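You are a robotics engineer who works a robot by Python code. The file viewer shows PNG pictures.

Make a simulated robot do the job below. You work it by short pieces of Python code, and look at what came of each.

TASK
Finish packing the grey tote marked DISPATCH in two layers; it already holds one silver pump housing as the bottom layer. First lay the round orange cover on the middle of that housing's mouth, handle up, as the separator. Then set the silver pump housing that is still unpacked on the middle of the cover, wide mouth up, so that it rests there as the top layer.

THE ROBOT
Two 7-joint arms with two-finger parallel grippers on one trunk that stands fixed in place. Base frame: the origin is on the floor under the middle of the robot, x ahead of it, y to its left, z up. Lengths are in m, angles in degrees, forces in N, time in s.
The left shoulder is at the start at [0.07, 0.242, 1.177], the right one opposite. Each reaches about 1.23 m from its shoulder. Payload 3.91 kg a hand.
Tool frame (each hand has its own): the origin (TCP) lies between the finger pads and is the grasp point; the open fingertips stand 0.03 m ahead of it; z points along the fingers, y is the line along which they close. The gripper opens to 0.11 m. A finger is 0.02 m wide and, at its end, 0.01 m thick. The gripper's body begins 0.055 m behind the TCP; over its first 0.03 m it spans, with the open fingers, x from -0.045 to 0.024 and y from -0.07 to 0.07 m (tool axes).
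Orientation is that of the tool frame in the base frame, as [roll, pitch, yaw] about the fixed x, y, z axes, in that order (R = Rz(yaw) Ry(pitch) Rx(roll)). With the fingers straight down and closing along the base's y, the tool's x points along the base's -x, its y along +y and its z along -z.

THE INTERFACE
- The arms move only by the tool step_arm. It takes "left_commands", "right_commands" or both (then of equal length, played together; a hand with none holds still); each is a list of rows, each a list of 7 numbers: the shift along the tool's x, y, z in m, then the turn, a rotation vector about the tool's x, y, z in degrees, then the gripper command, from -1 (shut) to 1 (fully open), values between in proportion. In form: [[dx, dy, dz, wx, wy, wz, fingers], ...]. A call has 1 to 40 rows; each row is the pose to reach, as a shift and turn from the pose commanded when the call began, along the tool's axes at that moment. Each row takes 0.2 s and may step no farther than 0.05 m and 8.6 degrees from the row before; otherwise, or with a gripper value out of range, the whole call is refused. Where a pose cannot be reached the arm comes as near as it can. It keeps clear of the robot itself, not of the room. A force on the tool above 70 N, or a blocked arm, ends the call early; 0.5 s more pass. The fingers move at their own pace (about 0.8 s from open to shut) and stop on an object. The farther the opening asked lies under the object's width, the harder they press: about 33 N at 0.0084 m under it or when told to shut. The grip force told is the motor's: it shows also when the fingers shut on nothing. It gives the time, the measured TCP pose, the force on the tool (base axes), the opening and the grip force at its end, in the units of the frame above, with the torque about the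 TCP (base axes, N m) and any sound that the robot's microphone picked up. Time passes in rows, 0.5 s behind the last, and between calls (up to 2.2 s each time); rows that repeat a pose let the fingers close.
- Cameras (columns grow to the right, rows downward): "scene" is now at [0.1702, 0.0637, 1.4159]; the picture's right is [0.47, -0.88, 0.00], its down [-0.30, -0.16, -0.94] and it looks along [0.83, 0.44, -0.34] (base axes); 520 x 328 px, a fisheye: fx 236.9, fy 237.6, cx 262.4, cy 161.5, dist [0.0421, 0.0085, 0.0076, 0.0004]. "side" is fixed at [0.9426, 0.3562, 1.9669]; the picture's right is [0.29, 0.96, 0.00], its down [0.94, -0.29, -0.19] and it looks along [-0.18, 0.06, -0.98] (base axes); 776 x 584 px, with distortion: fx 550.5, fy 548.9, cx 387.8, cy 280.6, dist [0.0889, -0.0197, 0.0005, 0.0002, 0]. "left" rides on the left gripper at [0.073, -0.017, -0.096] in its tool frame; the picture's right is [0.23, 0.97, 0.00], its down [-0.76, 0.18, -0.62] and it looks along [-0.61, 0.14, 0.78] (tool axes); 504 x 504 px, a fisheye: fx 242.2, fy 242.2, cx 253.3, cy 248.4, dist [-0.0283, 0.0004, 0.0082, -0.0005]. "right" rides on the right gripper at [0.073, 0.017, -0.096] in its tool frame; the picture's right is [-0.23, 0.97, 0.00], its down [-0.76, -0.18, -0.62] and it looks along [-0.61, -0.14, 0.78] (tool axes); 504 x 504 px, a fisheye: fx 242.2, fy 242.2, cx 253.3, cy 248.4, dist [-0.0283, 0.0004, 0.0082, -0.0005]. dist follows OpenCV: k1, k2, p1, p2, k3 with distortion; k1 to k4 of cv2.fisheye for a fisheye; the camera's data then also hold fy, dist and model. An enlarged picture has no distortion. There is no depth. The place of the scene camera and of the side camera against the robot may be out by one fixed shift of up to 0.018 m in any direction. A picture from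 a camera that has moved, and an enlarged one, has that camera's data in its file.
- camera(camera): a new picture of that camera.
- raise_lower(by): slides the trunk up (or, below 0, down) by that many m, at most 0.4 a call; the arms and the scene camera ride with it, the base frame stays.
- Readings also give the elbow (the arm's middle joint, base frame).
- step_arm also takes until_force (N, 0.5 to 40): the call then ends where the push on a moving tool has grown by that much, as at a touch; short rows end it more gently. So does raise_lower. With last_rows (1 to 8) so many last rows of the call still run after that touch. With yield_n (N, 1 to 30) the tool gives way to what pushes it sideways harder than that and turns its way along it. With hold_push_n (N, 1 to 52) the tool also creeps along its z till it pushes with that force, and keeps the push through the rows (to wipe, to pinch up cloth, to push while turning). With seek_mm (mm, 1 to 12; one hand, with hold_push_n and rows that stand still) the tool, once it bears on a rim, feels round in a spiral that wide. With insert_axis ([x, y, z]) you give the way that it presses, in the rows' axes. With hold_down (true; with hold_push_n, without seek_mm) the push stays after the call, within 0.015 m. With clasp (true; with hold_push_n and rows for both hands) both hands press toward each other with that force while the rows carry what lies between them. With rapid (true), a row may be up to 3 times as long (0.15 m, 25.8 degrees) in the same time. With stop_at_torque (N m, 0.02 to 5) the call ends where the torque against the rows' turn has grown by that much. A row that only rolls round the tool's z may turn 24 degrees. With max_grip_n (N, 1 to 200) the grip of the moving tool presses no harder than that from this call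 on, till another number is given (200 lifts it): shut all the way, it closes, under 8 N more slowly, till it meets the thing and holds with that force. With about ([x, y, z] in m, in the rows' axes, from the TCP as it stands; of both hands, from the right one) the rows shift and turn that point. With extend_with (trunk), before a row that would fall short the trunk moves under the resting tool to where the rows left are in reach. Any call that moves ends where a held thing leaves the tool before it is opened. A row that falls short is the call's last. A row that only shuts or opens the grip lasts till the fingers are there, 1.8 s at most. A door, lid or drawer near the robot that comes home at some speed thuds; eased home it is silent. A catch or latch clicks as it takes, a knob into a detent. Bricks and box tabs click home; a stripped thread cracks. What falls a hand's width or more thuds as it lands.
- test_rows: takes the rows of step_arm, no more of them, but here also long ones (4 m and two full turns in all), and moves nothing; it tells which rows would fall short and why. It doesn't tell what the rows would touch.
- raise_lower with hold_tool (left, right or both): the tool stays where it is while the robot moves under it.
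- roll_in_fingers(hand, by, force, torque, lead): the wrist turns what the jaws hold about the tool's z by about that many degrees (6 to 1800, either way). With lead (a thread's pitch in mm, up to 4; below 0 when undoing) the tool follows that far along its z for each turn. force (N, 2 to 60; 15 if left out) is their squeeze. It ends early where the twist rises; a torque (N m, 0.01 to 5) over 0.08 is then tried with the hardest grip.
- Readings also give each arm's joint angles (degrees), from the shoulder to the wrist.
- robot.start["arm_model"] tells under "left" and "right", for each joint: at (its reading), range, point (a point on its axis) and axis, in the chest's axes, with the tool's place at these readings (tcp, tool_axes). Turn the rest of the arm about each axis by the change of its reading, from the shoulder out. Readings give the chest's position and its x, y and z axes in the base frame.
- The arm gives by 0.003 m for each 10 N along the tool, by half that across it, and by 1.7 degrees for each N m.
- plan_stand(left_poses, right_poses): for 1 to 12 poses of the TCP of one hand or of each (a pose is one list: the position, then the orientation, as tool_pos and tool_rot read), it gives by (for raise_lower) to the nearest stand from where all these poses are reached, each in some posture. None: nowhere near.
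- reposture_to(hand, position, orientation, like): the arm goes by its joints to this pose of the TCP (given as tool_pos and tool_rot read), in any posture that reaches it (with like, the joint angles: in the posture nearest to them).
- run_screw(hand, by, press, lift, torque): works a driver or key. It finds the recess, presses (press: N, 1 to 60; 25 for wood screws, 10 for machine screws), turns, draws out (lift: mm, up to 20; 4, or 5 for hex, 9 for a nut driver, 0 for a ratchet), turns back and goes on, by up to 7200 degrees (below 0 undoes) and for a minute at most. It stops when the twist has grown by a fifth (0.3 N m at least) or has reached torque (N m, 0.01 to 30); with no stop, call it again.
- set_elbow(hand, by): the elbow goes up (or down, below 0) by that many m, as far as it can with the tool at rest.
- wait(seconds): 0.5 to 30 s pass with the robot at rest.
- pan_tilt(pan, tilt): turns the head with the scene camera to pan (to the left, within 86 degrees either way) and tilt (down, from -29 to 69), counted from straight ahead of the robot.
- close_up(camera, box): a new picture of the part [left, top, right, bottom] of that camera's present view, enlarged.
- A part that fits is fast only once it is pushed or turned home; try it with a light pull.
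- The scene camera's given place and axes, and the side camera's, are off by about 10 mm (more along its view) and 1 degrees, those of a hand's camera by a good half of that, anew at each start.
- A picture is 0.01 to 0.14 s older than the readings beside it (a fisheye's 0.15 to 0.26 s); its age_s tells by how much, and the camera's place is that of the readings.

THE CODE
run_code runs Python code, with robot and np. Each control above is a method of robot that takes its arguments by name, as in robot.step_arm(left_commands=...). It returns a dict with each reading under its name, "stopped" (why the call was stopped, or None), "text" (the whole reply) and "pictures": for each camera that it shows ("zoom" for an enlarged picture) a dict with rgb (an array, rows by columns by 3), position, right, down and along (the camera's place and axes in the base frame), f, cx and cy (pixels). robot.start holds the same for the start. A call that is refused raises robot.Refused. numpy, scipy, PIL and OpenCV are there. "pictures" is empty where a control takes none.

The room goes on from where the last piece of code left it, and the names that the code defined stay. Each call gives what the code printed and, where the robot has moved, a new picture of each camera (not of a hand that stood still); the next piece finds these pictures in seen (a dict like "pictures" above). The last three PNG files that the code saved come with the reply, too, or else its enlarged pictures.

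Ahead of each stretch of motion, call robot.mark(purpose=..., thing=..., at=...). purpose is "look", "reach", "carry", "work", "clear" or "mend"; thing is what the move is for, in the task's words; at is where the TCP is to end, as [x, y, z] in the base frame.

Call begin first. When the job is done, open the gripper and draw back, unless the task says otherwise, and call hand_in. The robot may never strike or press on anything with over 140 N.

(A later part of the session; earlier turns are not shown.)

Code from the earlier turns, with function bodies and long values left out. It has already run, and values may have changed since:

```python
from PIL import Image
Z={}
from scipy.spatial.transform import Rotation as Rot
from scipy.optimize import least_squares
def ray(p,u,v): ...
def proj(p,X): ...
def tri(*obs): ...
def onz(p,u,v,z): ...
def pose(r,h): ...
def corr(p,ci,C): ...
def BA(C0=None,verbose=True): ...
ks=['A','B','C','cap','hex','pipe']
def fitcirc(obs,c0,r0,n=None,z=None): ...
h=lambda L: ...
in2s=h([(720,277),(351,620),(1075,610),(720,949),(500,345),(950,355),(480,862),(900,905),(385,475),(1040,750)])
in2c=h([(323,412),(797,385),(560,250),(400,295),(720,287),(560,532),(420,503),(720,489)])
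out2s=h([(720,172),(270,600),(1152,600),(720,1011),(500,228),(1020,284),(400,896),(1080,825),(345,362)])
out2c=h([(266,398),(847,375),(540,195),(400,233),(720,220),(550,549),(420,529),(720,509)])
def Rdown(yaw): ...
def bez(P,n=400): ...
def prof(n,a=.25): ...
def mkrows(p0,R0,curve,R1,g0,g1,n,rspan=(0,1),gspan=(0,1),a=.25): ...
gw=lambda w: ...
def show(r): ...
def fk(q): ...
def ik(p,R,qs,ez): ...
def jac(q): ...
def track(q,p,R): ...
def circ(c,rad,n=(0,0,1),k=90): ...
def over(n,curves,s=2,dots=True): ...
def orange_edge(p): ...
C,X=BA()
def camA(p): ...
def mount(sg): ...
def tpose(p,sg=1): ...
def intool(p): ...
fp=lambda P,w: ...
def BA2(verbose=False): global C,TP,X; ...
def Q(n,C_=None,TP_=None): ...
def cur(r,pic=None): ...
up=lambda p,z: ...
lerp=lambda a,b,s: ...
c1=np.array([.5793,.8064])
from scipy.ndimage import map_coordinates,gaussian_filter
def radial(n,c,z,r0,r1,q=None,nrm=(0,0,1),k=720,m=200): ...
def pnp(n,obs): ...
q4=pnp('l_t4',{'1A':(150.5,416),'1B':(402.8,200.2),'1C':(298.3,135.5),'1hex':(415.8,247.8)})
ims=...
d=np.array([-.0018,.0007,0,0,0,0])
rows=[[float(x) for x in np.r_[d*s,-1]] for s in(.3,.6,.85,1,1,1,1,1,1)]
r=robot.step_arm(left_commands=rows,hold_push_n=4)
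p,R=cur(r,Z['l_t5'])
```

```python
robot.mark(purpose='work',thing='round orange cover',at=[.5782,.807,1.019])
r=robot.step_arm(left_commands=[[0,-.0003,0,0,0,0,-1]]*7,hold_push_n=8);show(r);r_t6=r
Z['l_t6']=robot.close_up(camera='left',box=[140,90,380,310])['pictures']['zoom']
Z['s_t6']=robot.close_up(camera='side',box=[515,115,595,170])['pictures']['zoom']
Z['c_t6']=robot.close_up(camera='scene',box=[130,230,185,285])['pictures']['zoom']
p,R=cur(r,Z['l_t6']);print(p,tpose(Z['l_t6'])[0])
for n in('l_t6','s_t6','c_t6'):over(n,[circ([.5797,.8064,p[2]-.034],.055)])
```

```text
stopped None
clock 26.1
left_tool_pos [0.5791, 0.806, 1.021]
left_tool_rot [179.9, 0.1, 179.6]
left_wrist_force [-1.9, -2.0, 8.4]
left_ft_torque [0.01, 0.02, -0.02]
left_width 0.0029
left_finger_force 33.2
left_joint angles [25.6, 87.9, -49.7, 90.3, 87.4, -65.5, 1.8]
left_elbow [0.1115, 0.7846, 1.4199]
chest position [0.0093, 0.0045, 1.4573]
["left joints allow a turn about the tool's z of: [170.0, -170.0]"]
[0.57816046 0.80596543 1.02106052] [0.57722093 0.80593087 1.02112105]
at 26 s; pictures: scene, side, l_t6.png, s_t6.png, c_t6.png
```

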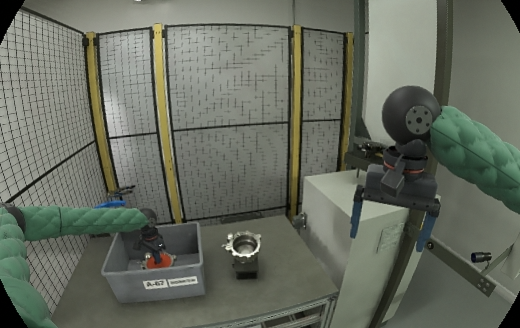

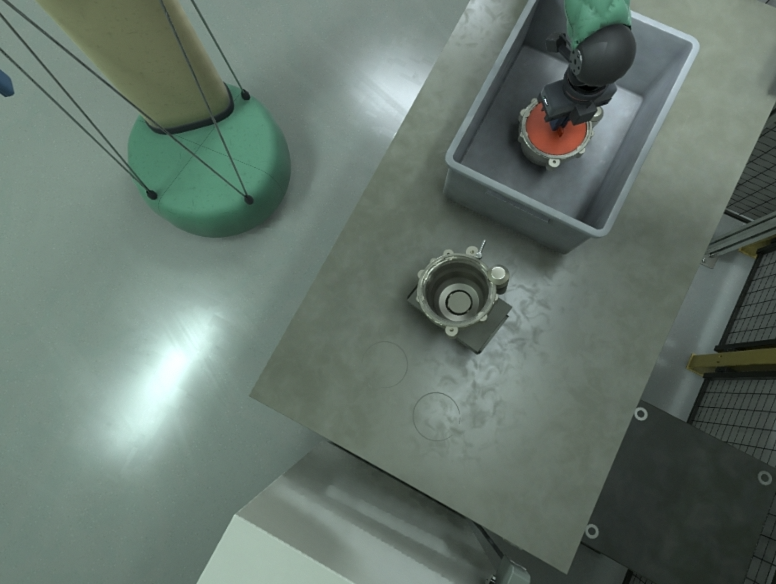

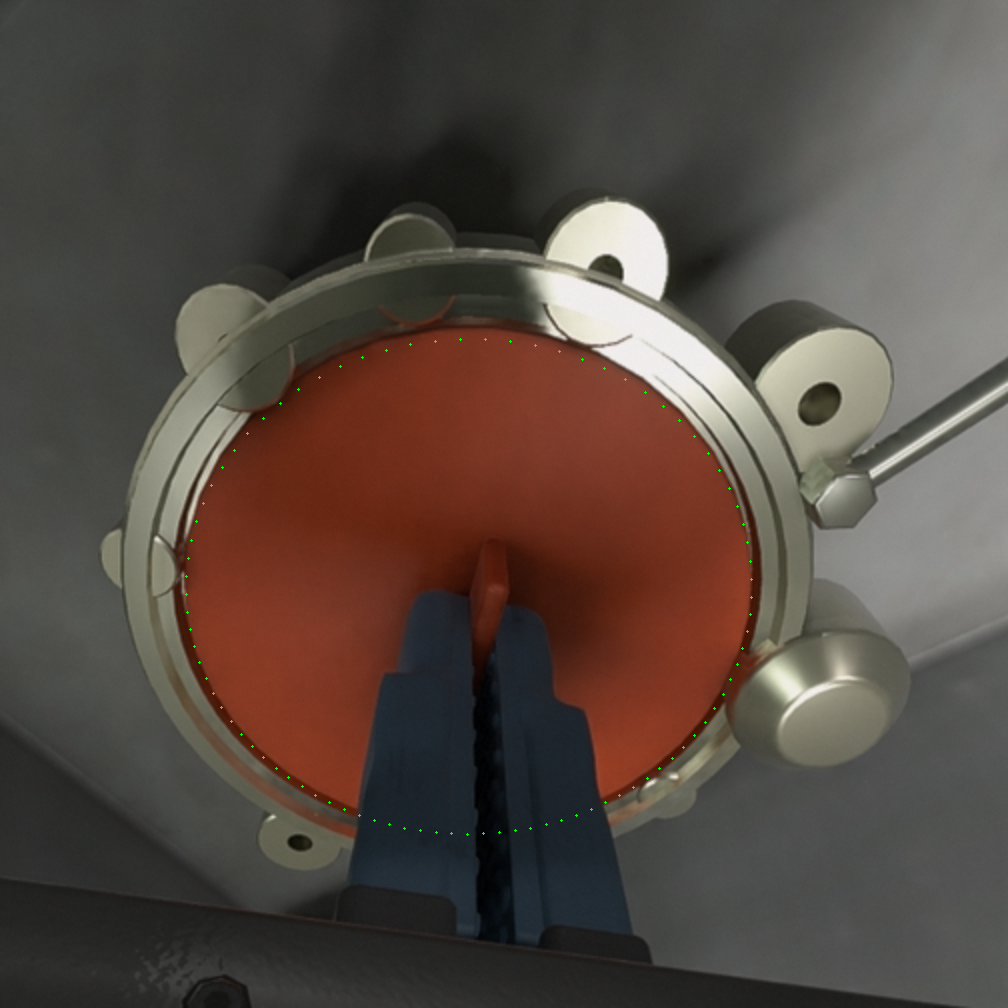

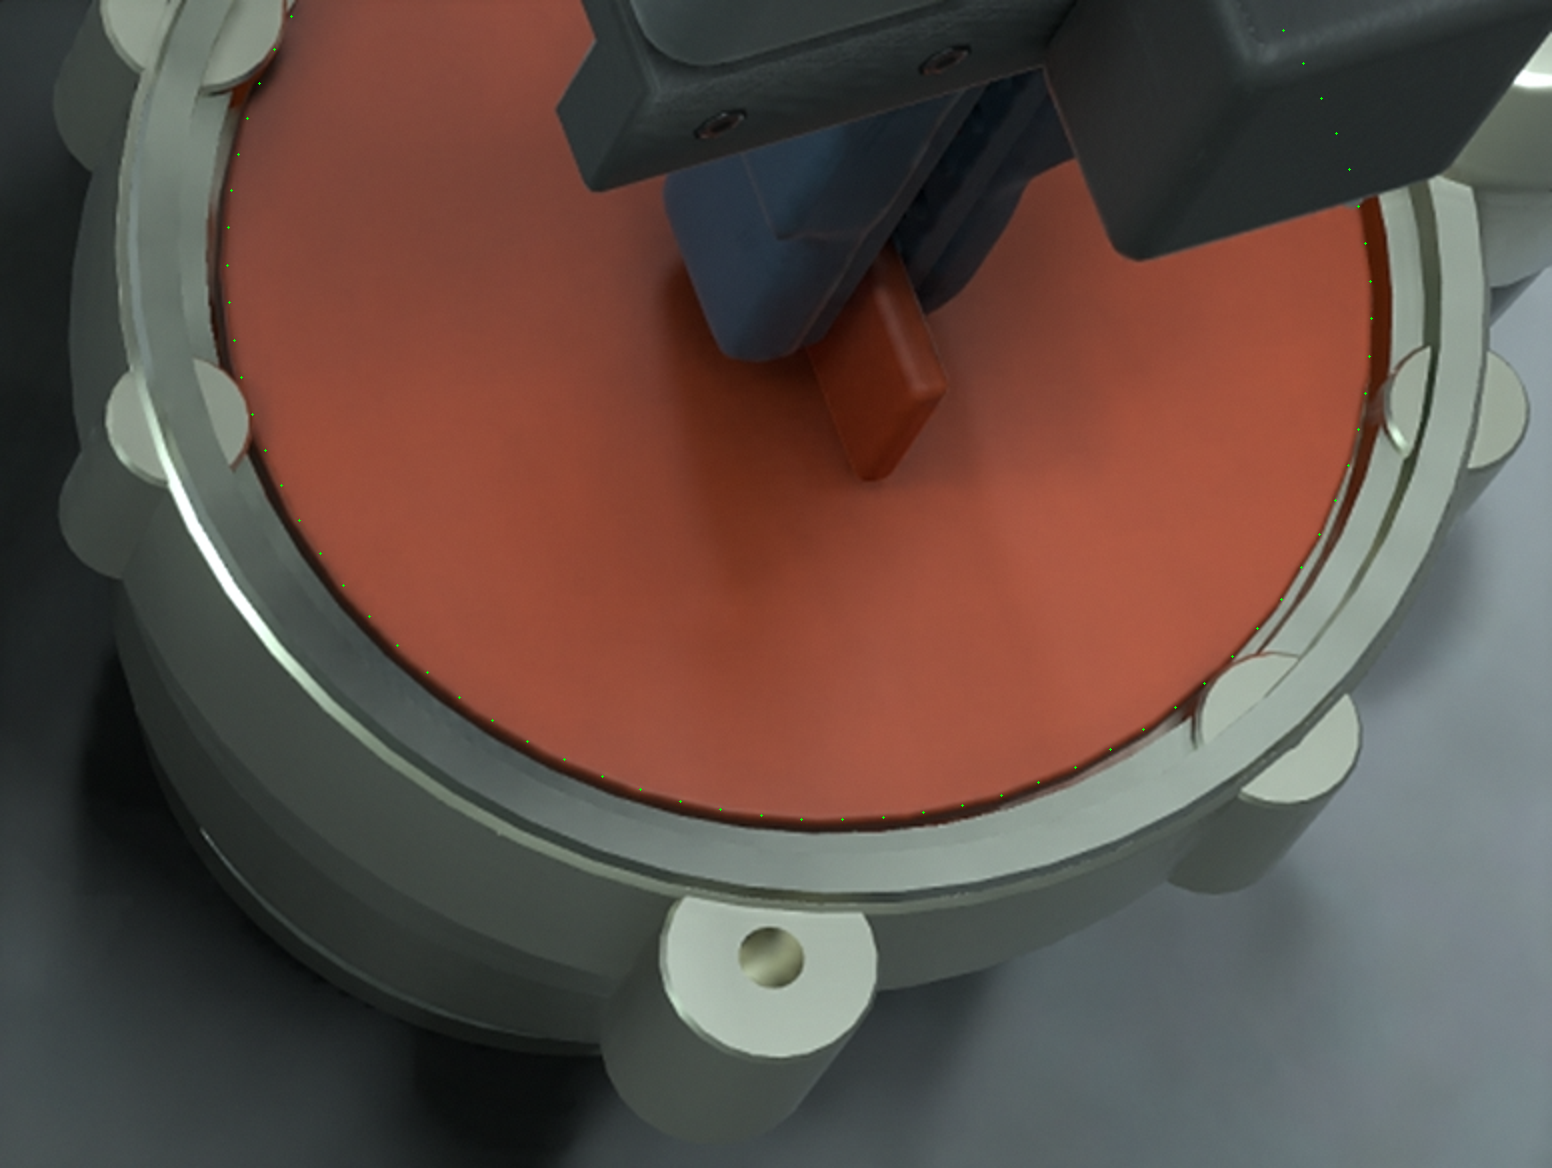

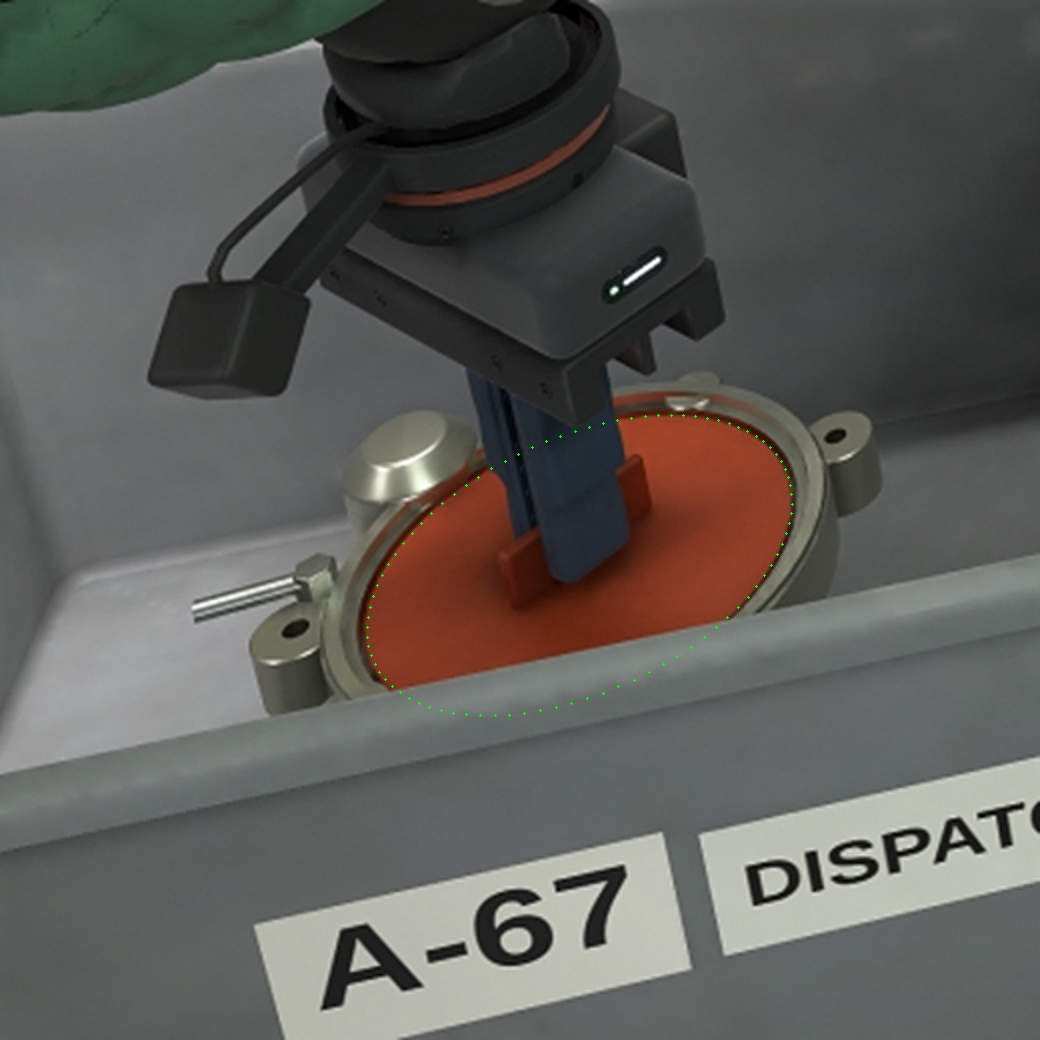

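```python
o2=fitcirc([(Q('s_h2b'),out2s),(Q('c_h2b'),out2c)],[.82,.52,1.05],.06);i2=fitcirc([(Q('s_h2b'),in2s),(Q('c_h2b'),in2c[:5])],[.82,.52,1.05],.048);print(o2,i2)
P1=np.array([X['1'+k] for k in ks]);P2=np.array([X['2'+k] for k in ks])
R12,rs=Rot.align_vectors(P2-P2.mean(0),P1-P1.mean(0));R12=R12.as_matrix()
c1f=np.array([.5793,.8064,.9904]);c2=P2.mean(0)+R12@(c1f-P1.mean(0));print(c2,R12[:,2],rs)
n2=(R12[:,2]+o2[2]+i2[2]);n2/=np.linalg.norm(n2);c2=(c2+o2[0])/2
R12=Rot.align_vectors([n2],[R12[:,2]])[0].as_matrix()@R12;print(n2,c2)
def rz(n,u,v,c,nn,zs):
    o,d=ray(Q(n),u,v);return [round(float(np.linalg.norm(o+d*((c+nn*z-o)@nn)/(d@nn)-c-nn*z)),4) for z in zs]
zs=[-.01,-.015,-.02,-.025,-.03,-.035,-.04,-.045];ez=np.array([0,0,1.])
print('cham top',rz('c_h2b',290,179,c2,n2,zs),rz('s_h2b',370,165,c2,n2,zs),rz('s_h1b',345,197,c1f,ez,zs),sep='\n')
print('cham bot',rz('c_h2b',290,195,c2,n2,zs),rz('s_h2b',370,190,c2,n2,zs),rz('s_h1b',340,220,c1f,ez,zs),sep='\n')
print('lip bot',rz('c_h2b',280,134,c2,n2,zs),rz('c_h2b',280,144,c2,n2,zs))
print('collar bottom',rz('c_h2b',272,313,c2,n2,zs),'next',rz('c_h2b',272,340,c2,n2,zs))
zs=[-.07,-.075,-.08,-.085,-.09]
print('foot',rz('c_h2b',280,386,c2,n2,zs),rz('s_h1b',200,510,c1f,ez,zs),rz('r_h2',222,213,c2,n2,zs))
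print('peg',fitcirc([(Q('s_h2b'),h([(742,614),(615,737),(870,737),(742,858),(652,650),(832,823)])),(Q('l_h2'),[(243,285),(255,308),(277,323),(303,326)])],[.84,.52,.98],.02,n=n2),c2-n2*.086)
vb,e=tri((Q('s_h2b'),603,287),(Q('l_h2'),420,332));print('valve bottom',R12.T@(vb-c2),e)
ang=-57.5;rad=np.array([np.cos(np.radians(ang)),np.sin(np.radians(ang)),0])
Rg=R12@Rdown(ang+90);pg=c2+R12@(rad*.059+[0,0,.002]);print(pg,Rot.from_matrix(Rg).as_euler('xyz',degrees=True))
def fingers(p,R,w,z=.002):
    return np.vstack([np.linspace(p+R@[x0,s*(w/2+y0),z],p+R@[x1,s*(w/2+y1),z],8) for s in(-1,1) for x0,y0,x1,y1 in((-.01,0,.01,0),(-.01,.01,.01,.01))])
over('s_h2b',[circ(c2,.0645,n2),fingers(pg,Rg,.035)],s=1)
```

```text
(array([0.8269, 0.518 , 1.0528]), np.float64(0.0648), array([-0.1876, -0.1197,  0.9749]), np.float64(0.47)) (array([0.8292, 0.5192, 1.0441]), np.float64(0.0529), array([-0.1987, -0.1341,  0.9708]), np.float64(0.58))
[0.82659822 0.51840426 1.05249354] [-0.1846472  -0.12721042  0.97453729] 0.0015826169648437724
[-0.19032699 -0.12701099  0.97347   ] [0.82674911 0.51820213 1.05264677]
cham top
[0.0147, 0.021, 0.0274, 0.0339, 0.0404, 0.047, 0.0535, 0.0601]
[0.0434, 0.0452, 0.047, 0.0488, 0.0507, 0.0525, 0.0543, 0.0562]
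[0.0378, 0.0404, 0.043, 0.0457, 0.0484, 0.0512, 0.054, 0.0568]
cham bot
[0.0052, 0.0097, 0.0156, 0.0219, 0.0282, 0.0346, 0.041, 0.0475]
[0.0354, 0.0372, 0.039, 0.0407, 0.0425, 0.0443, 0.0461, 0.0478]
[0.0304, 0.0328, 0.0353, 0.0379, 0.0405, 0.0432, 0.0459, 0.0487]
lip bot [0.0491, 0.056, 0.0629, 0.0698, 0.0767, 0.0836, 0.0905, 0.0975] [0.0411, 0.0479, 0.0548, 0.0616, 0.0685, 0.0753, 0.0821, 0.089]
collar bottom [0.0776, 0.0718, 0.0661, 0.0604, 0.0547, 0.049, 0.0433, 0.0376] next [0.0941, 0.0886, 0.083, 0.0774, 0.0719, 0.0663, 0.0607, 0.0552]
foot [0.0574, 0.052, 0.0467, 0.0414, 0.0361] [0.053, 0.0505, 0.0481, 0.0456, 0.0432] [0.0624, 0.0568, 0.0512, 0.0456, 0.04]
peg (array([0.8423, 0.5276, 0.98  ]), np.float64(0.0203), array([-0.1903, -0.127 ,  0.9735]), np.float64(0.74)) [0.84311723 0.52912507 0.96892835]
valve bottom [-0.00115443  0.07537574 -0.07060941] [0.0015, 0.0015]
[0.85626201 0.46708801 1.05380247] [ 179.21073045   13.20414683 -149.73497409]
at 26 s; pictures: s_h2b.png
```

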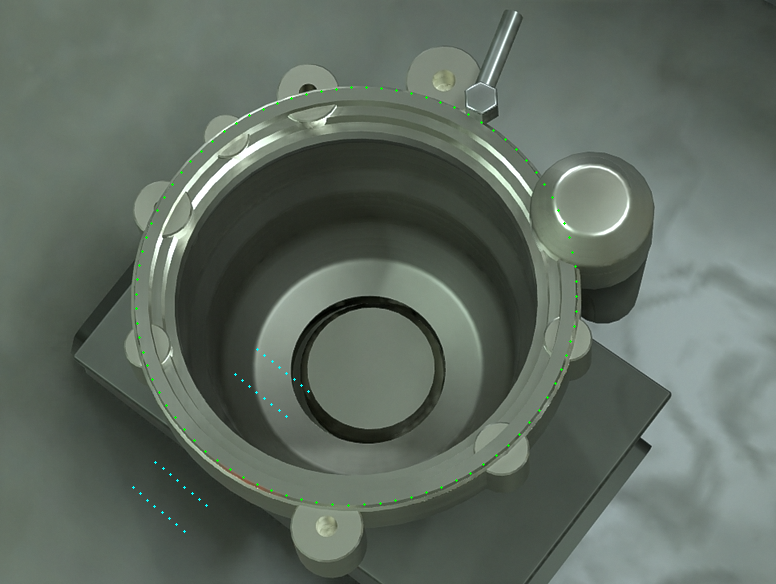

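```python
p0,R0=cur(r_t6,Z['l_t6'])
robot.mark(purpose='clear',thing='round orange cover',at=[float(p0[0]),float(p0[1]),1.085])
g=gw(.036)
rows=[[0,0,0,0,0,0,g]]+[[0,0,float(-.064*s),0,0,0,g] for s in prof(5,.35)]
r=robot.step_arm(left_commands=rows);show(r);r_rel=r
Z['l_rel']=robot.close_up(camera='left',box=[150,75,370,265])['pictures']['zoom']
p0,R0=cur(r,Z['l_rel'])
pg=c2+R12@(rad*.0587+[0,0,-.004]);pre=pg+n2*.056
H=1.175
a1=up(lerp(p0,pre,.3),H);top=pre+n2*(H-pre[2])/n2[2];a2=up(lerp(p0,top,.75),H)
curve=np.vstack([bez([p0,up(p0,H),a1]),bez([a2,top,pre])])
rows,W=mkrows(p0,R0,curve,Rg,g,g,20,rspan=(.12,.88),a=.25);print(W.round(3))
t=robot.test_rows(left_commands=rows)['text'];print(t)
if t.startswith('every') and r['stopped'] is None:
    robot.mark(purpose='reach',thing='silver pump housing that is still unpacked',at=[float(x) for x in pg])
    r=robot.step_arm(left_commands=rows);show(r);r_pre=r
    Z['l_pre']=robot.close_up(camera='left',box=[190,100,440,340])['pictures']['zoom']
    Z['s_seat']=robot.close_up(camera='side',box=[510,78,610,172])['pictures']['zoom']
    print(pre,tpose(Z['l_pre'])[0])
    over('l_rel',[circ([.5797,.8064,.9865],.055)]);over('l_pre',[circ(c2,.0645,n2),circ(c2-n2*.0085,.0526,n2)]);over('s_seat',[circ([.5797,.8064,.9865],.055)])
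```

```text
stopped None
clock 28.8
left_tool_pos [0.579, 0.8081, 1.0817]
left_tool_rot [179.9, 0.1, 179.6]
left_wrist_force [-0.2, -0.6, 0.3]
left_ft_torque [0.01, 0.03, 0.02]
left_width 0.0359
left_finger_force 0.0
left_joint angles [27.3, 91.2, -47.5, 93.1, 89.5, -69.2, 2.1]
left_elbow [0.0994, 0.7842, 1.454]
chest position [0.0101, 0.0074, 1.4566]
["left joints allow a turn about the tool's z of: [170.0, -170.0]"]
[[0.58  0.808 1.088]
 [0.581 0.807 1.101]
 [0.584 0.802 1.12 ]
 [0.593 0.791 1.142]
 [0.609 0.77  1.16 ]
 [0.628 0.745 1.17 ]
 [0.649 0.719 1.174]
 [0.668 0.691 1.175]
 [0.687 0.663 1.175]
 [0.706 0.636 1.175]
 [0.724 0.608 1.175]
 [0.743 0.58  1.175]
 [0.762 0.552 1.175]
 [0.781 0.524 1.174]
 [0.801 0.498 1.169]
 [0.821 0.476 1.156]
 [0.834 0.464 1.138]
 [0.842 0.46  1.121]
 [0.845 0.46  1.108]
 [0.847 0.461 1.102]]
every row is in reach
stopped None
clock 33.1
left_tool_pos [0.846, 0.4614, 1.1031]
left_tool_rot [179.0, 13.3, -149.8]
left_wrist_force [-0.1, -0.1, -0.3]
left_ft_torque [-0.01, -0.01, -0.02]
left_width 0.0359
left_finger_force 0.0
left_joint angles [47.6, 51.7, -46.1, 93.3, 53.2, -92.5, 58.9]
left_elbow [0.3484, 0.652, 1.2366]
chest position [0.0141, 0.004, 1.4552]
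["left joints allow a turn about the tool's z of: [240.0, -180.0]"]
[0.84659366 0.46099607 1.10248   ] [0.84635226 0.46106992 1.10242291]
at 33 s; pictures: scene, left, side, l_rel.png, l_pre.png, s_seat.png
```

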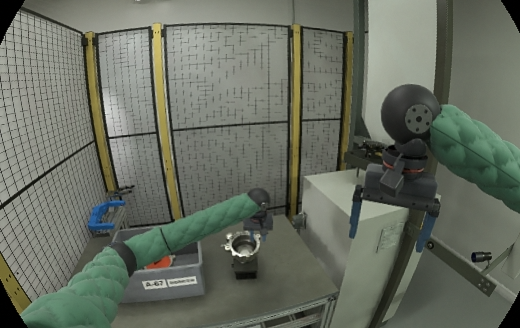

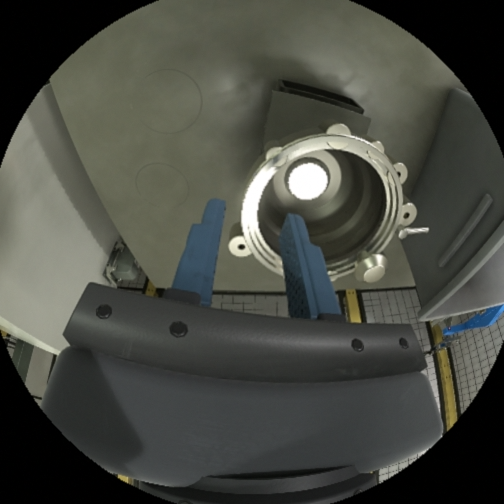

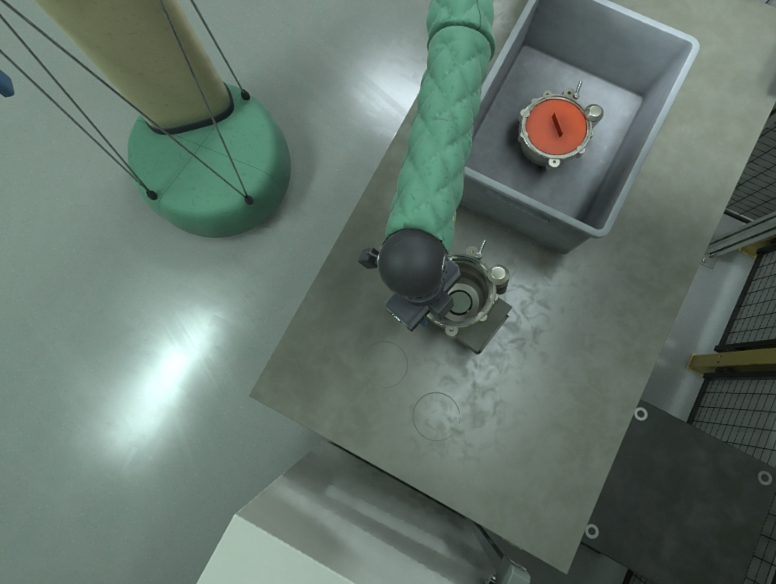

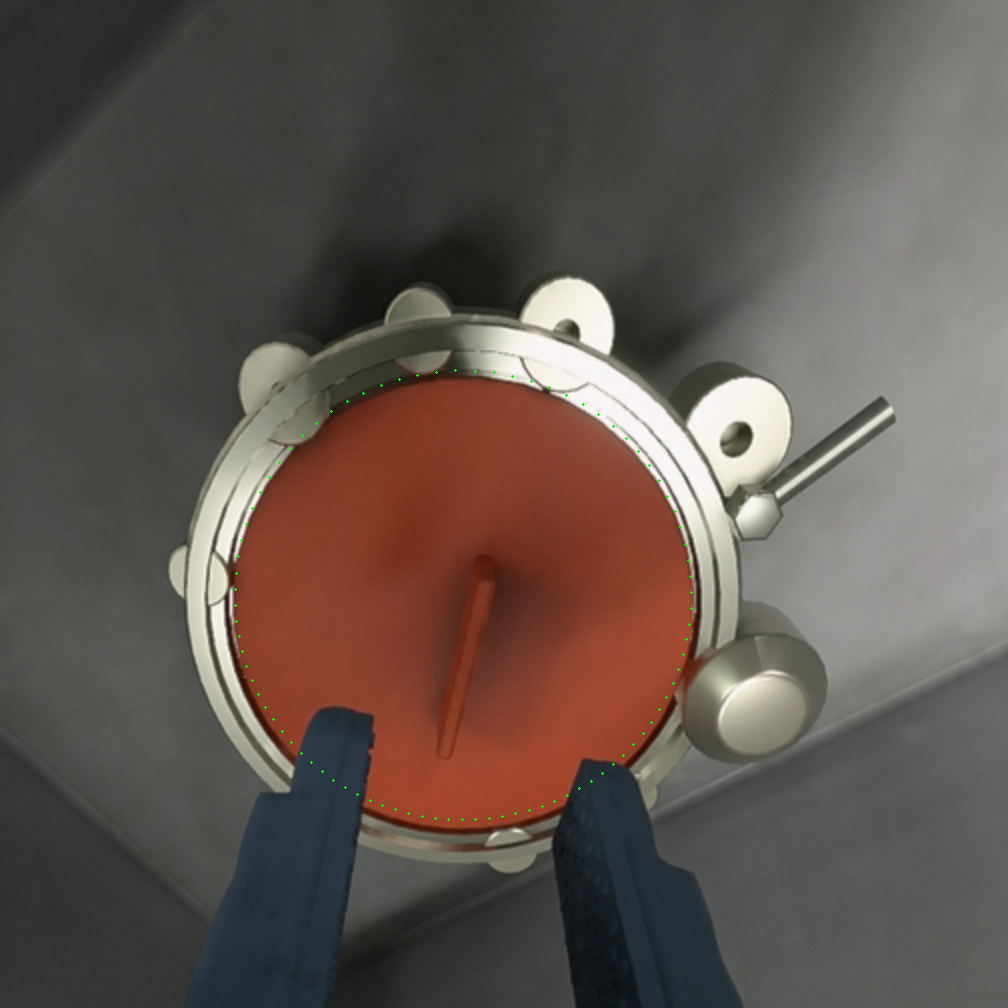

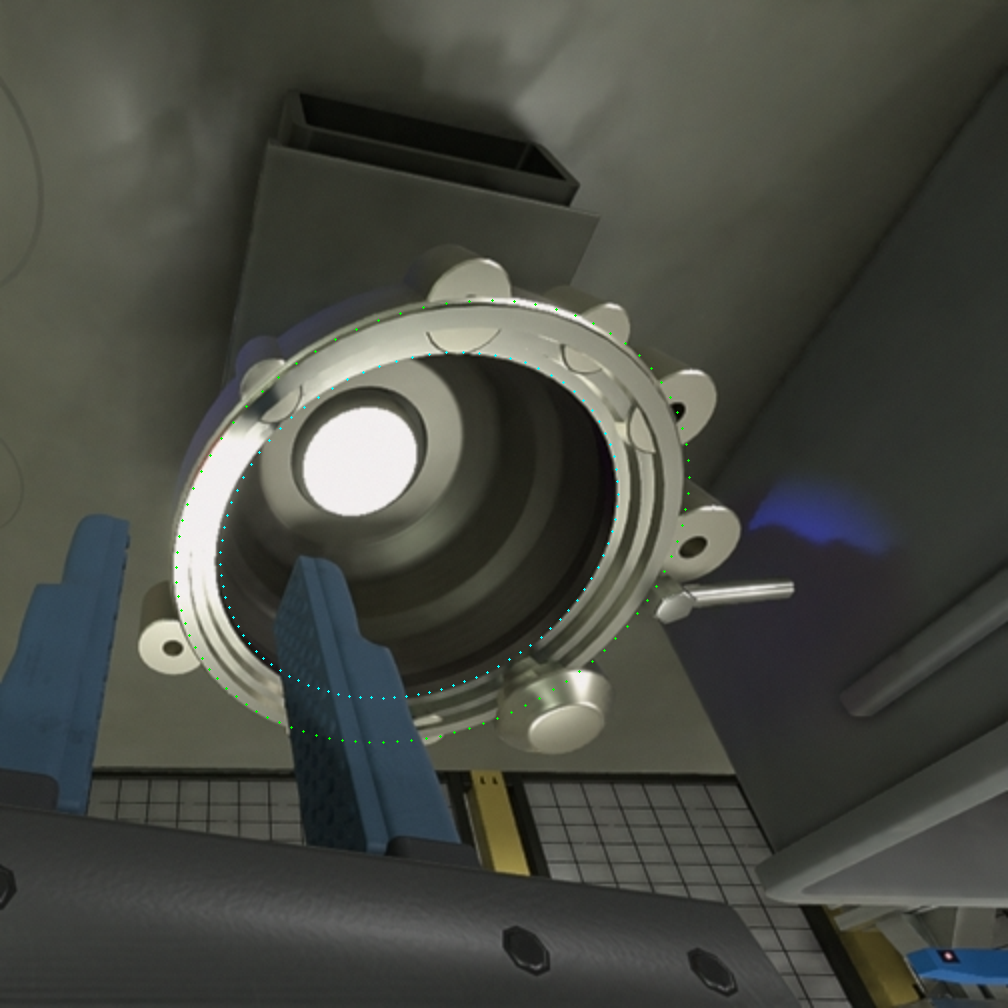

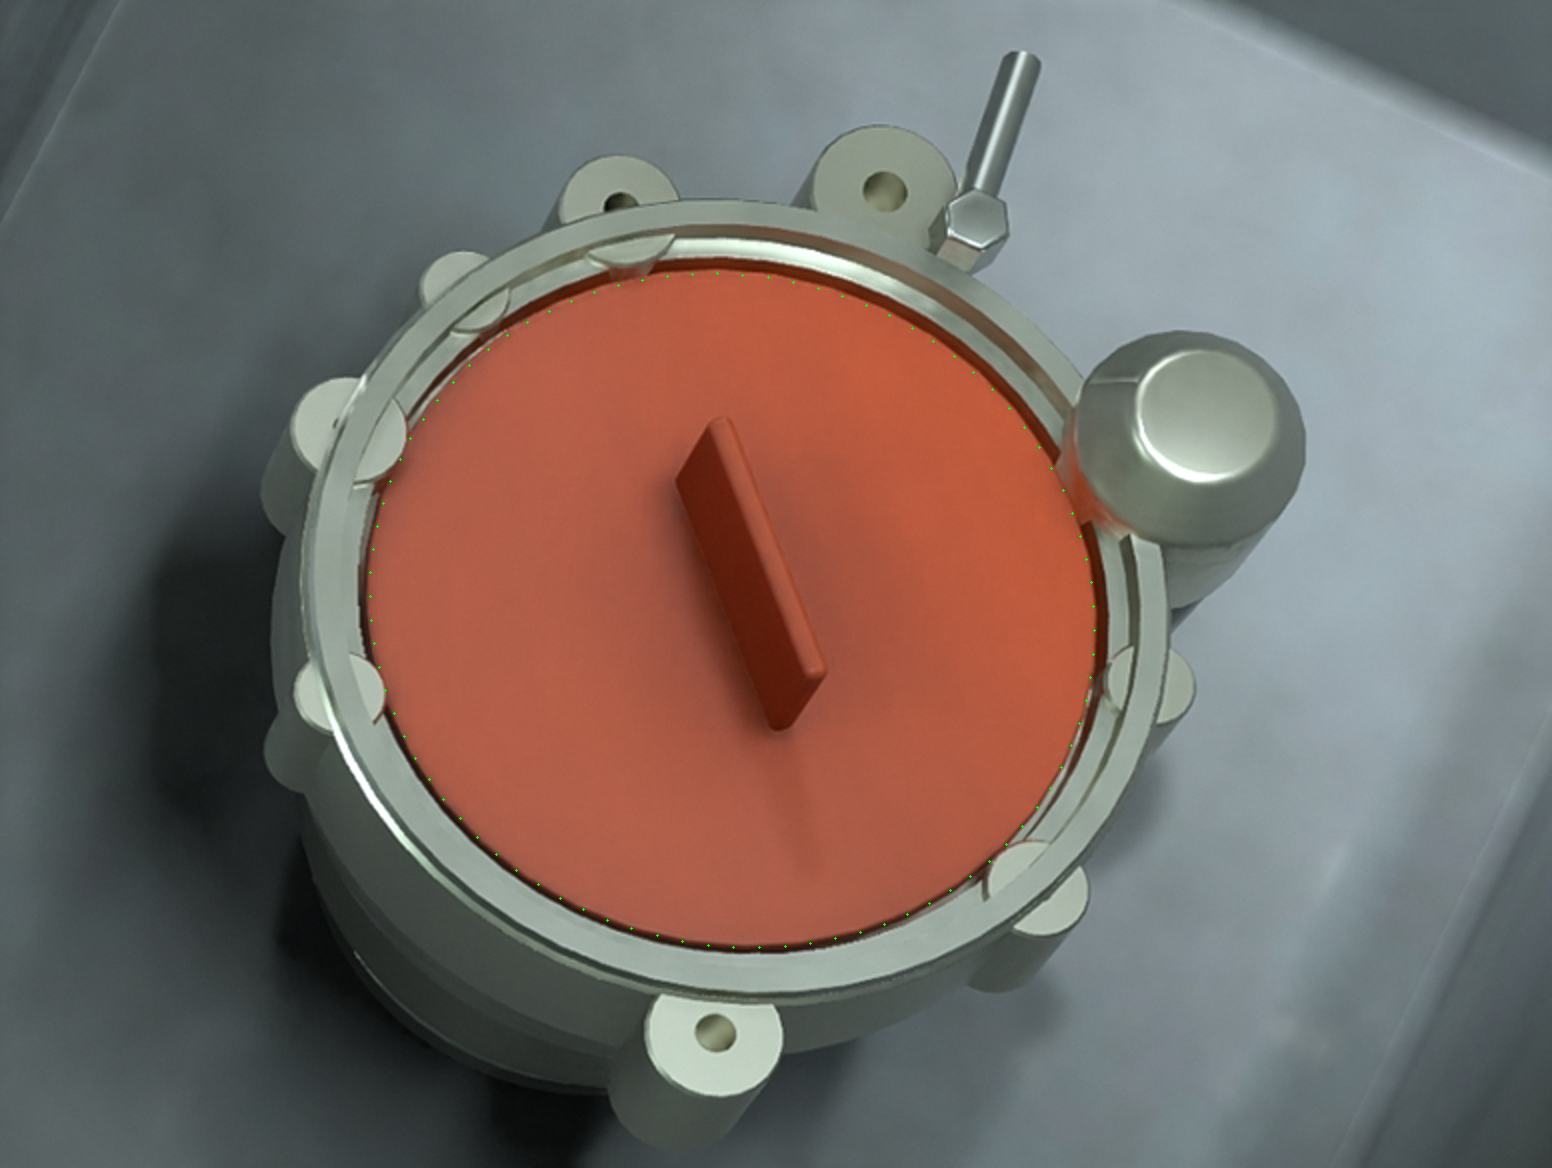

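```python
HM={k:((X['1'+k]-c1f)+R12.T@(X['2'+k]-c2))/2 for k in ks}
def hpose(views,c0,R0_,circles=()):
    # views: [(pic,{feature:uv})], circles: [(pic,pts,radius,z)]
    cr=[([ray(q,u,v) for u,v in pts],rr,z) for q,pts,rr,z in circles]
    def res(x):
        R=Rot.from_rotvec(x[3:]).as_matrix()@R0_;c=x[:3];r=[]
        for q,obs in views:
            for k,uv in obs.items():r+=list(proj(q,c+R@HM[k])[0]-uv)
        for rays,rr,z in cr:
            cc=c+R[:,2]*z
            r+=[(np.linalg.norm(o+d*((cc-o)@R[:,2])/(d@R[:,2])-cc)-rr)/.0004 for o,d in rays]
        return np.array(r)
    s=least_squares(res,np.r_[c0,0,0,0],x_scale=.01);print('rms',np.sqrt(np.mean(s.fun**2)).round(2))
    return s.x[:3],Rot.from_rotvec(s.x[3:]).as_matrix()@R0_
qt=intool(Z['l_pre'])
ct,Rh=hpose([(qt,{'A':(86.3,324),'B':(346.3,272.3),'C':(338.3,205.3),'cap':(283,365),'hex':(336.5,303.3)})],Rg.T@(c2-pre),Rg.T@R12,[(qt,h([(460,353),(617,490),(220,550),(500,662),(300,407),(570,393),(250,650),(580,590)]),.0526,-.0085)])
print(ct.round(4),Rh[:,2].round(4),(Rg.T@(c2-pre)).round(4))
d=ct-np.array([0,.059,-.004]);print(d)
if np.linalg.norm(d-[0,0,.056])<.004:
    robot.mark(purpose='reach',thing='silver pump housing that is still unpacked',at=[float(x) for x in pg])
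    rows=[[float(x) for x in np.r_[d*s,0,0,0,gw(.036-.006*s)]] for s in prof(6,.35)]
    rows+=[rows[-1][:6]+[-1.]]*2
    r=robot.step_arm(left_commands=rows);show(r);r_g=r
    Z['l_g']=robot.close_up(camera='left',box=[200,130,490,400])['pictures']['zoom']
    Z['c_g']=robot.close_up(camera='scene',box=[210,210,280,280])['pictures']['zoom']
    for n in('l_g','c_g'):over(n,[circ(c2,.0645,n2),circ(c2-n2*.0085,.0526,n2)])
```

```text
rms 0.94
[-0.0006  0.0581  0.0525] [ 0.0094  0.0156 -0.9998] [0.     0.0587 0.052 ]
[-0.00056959 -0.00089035  0.05653553]
stopped None
clock 35.3
left_tool_pos [0.8554, 0.4678, 1.0458]
left_tool_rot [178.2, 13.3, -149.8]
left_wrist_force [-1.4, 0.6, -0.2]
left_ft_torque [0.39, 0.14, 0.02]
left_width 0.014
left_finger_force 32.9
left_joint angles [46.2, 50.3, -48.2, 89.0, 50.9, -88.2, 57.8]
left_elbow [0.3493, 0.6409, 1.2208]
chest position [0.0137, 0.0036, 1.4552]
["left joints allow a turn about the tool's z of: [240.0, -180.0]"]
at 35 s; pictures: scene, left, side, l_g.png, c_g.png
```

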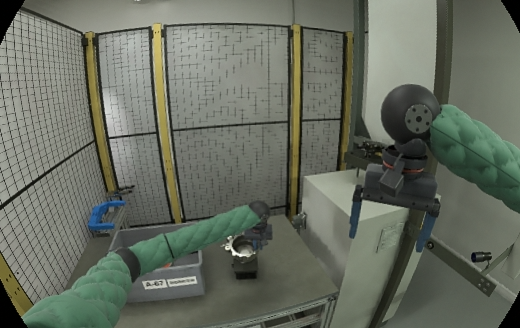

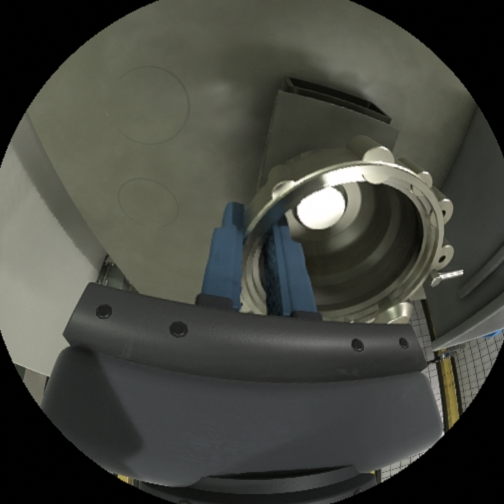

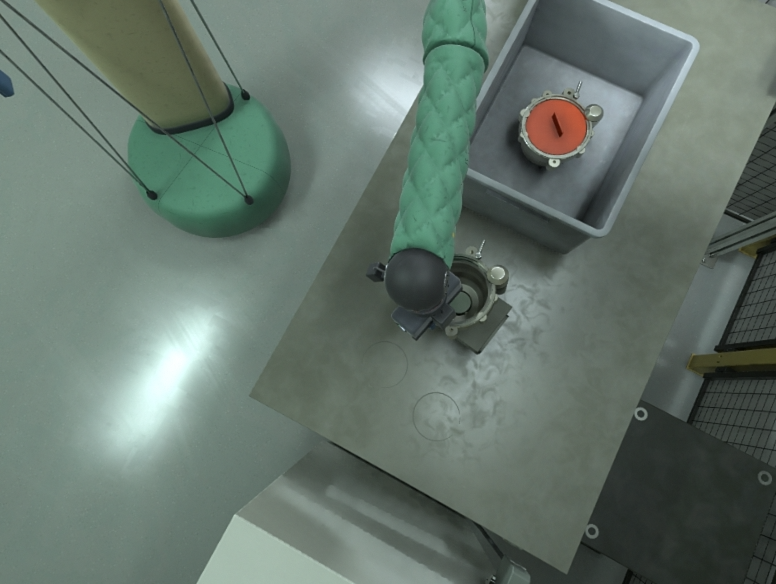

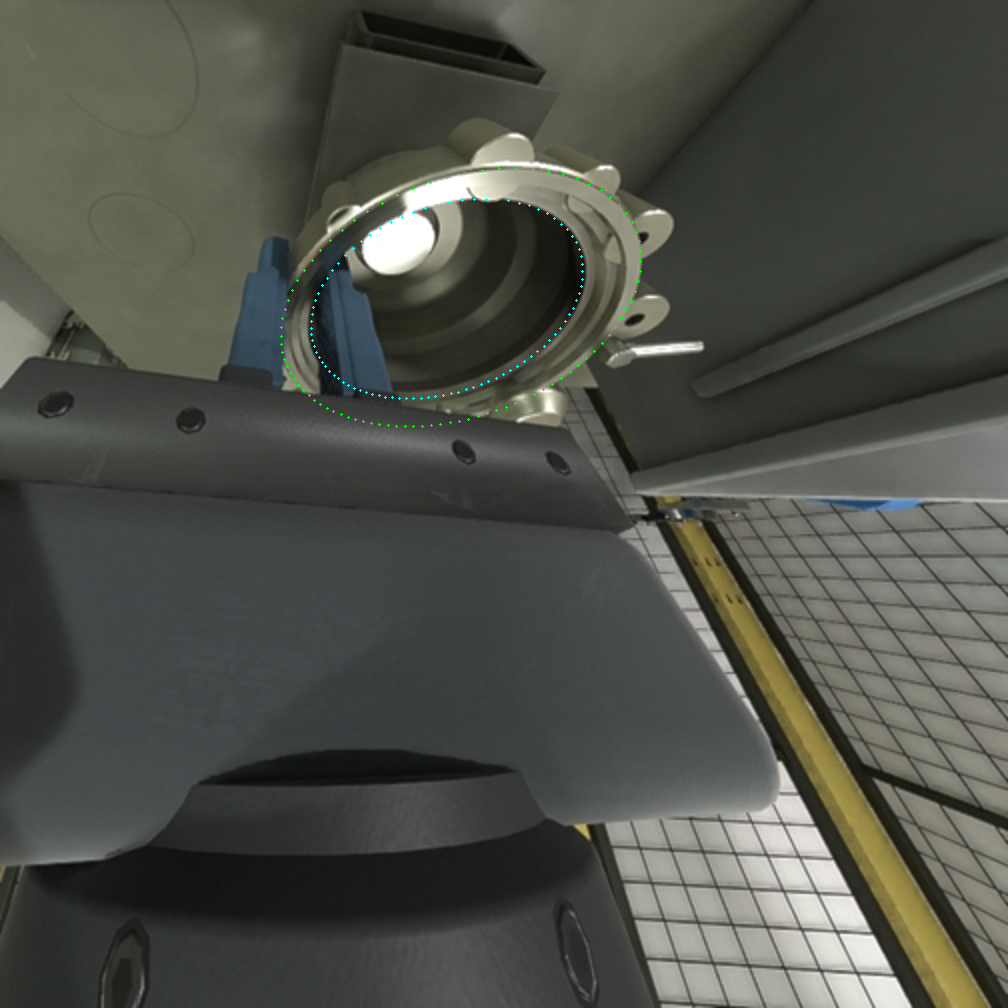

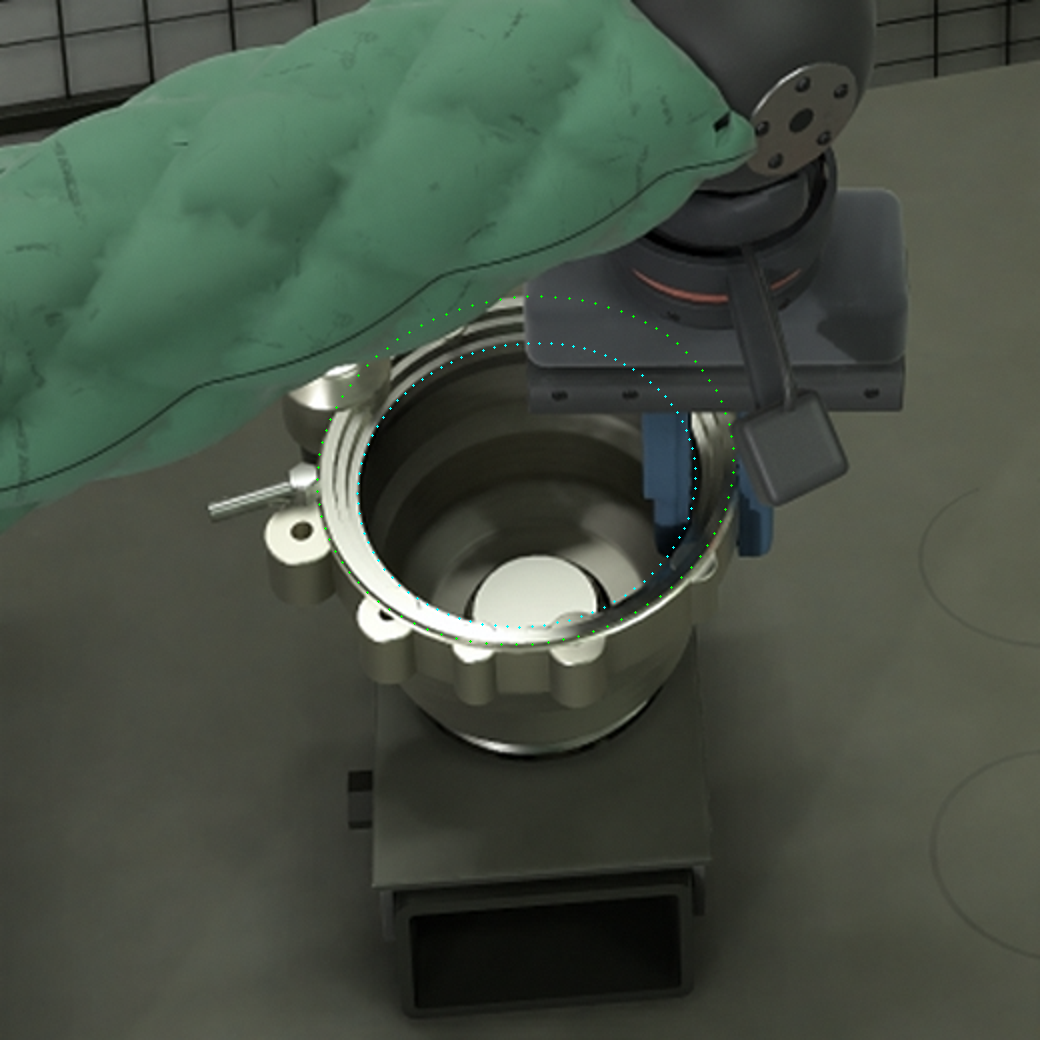

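```python
robot.mark(purpose='carry',thing='silver pump housing that is still unpacked',at=[.58,.747,1.07])
rows=[[0,0,float(-.04*s),0,0,0,-1] for s in prof(7,.4)]
r=robot.step_arm(left_commands=rows);show(r);r_l=r
Z['l_l']=robot.close_up(camera='left',box=[240,135,470,335])['pictures']['zoom']
Z['c_l']=robot.close_up(camera='scene',box=[210,205,280,275])['pictures']['zoom']
Z['s_l']=robot.close_up(camera='side',box=[400,225,530,350])['pictures']['zoom']
for n in('l_l','c_l','s_l'):over(n,[circ(c2+n2*.04,.0645,n2),circ(c2+n2*.0315,.0526,n2)],s=3 if n=='l_l' else 2)
```

```text
stopped stopped in row 7 (left hand): the held thing left the tool; the commanded pose is now the measured one
clock 37.8
left_tool_pos [0.8501, 0.4614, 1.0856]
left_tool_rot [178.9, 13.3, -149.8]
left_wrist_force [-0.3, -0.2, -0.7]
left_ft_torque [0.01, 0.0, -0.04]
left_width 0.0
left_finger_force 26.3
left_joint angles [47.2, 51.1, -46.7, 92.0, 52.5, -91.1, 58.6]
left_elbow [0.3515, 0.6466, 1.2285]
chest position [0.0139, 0.0036, 1.4552]
["left joints allow a turn about the tool's z of: [240.0, -180.0]", 'stopped in row 7 (left hand): the held thing left the tool; the commanded pose is now the measured one']
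at 38 s; pictures: scene, left, side, l_l.png, c_l.png, s_l.png
```

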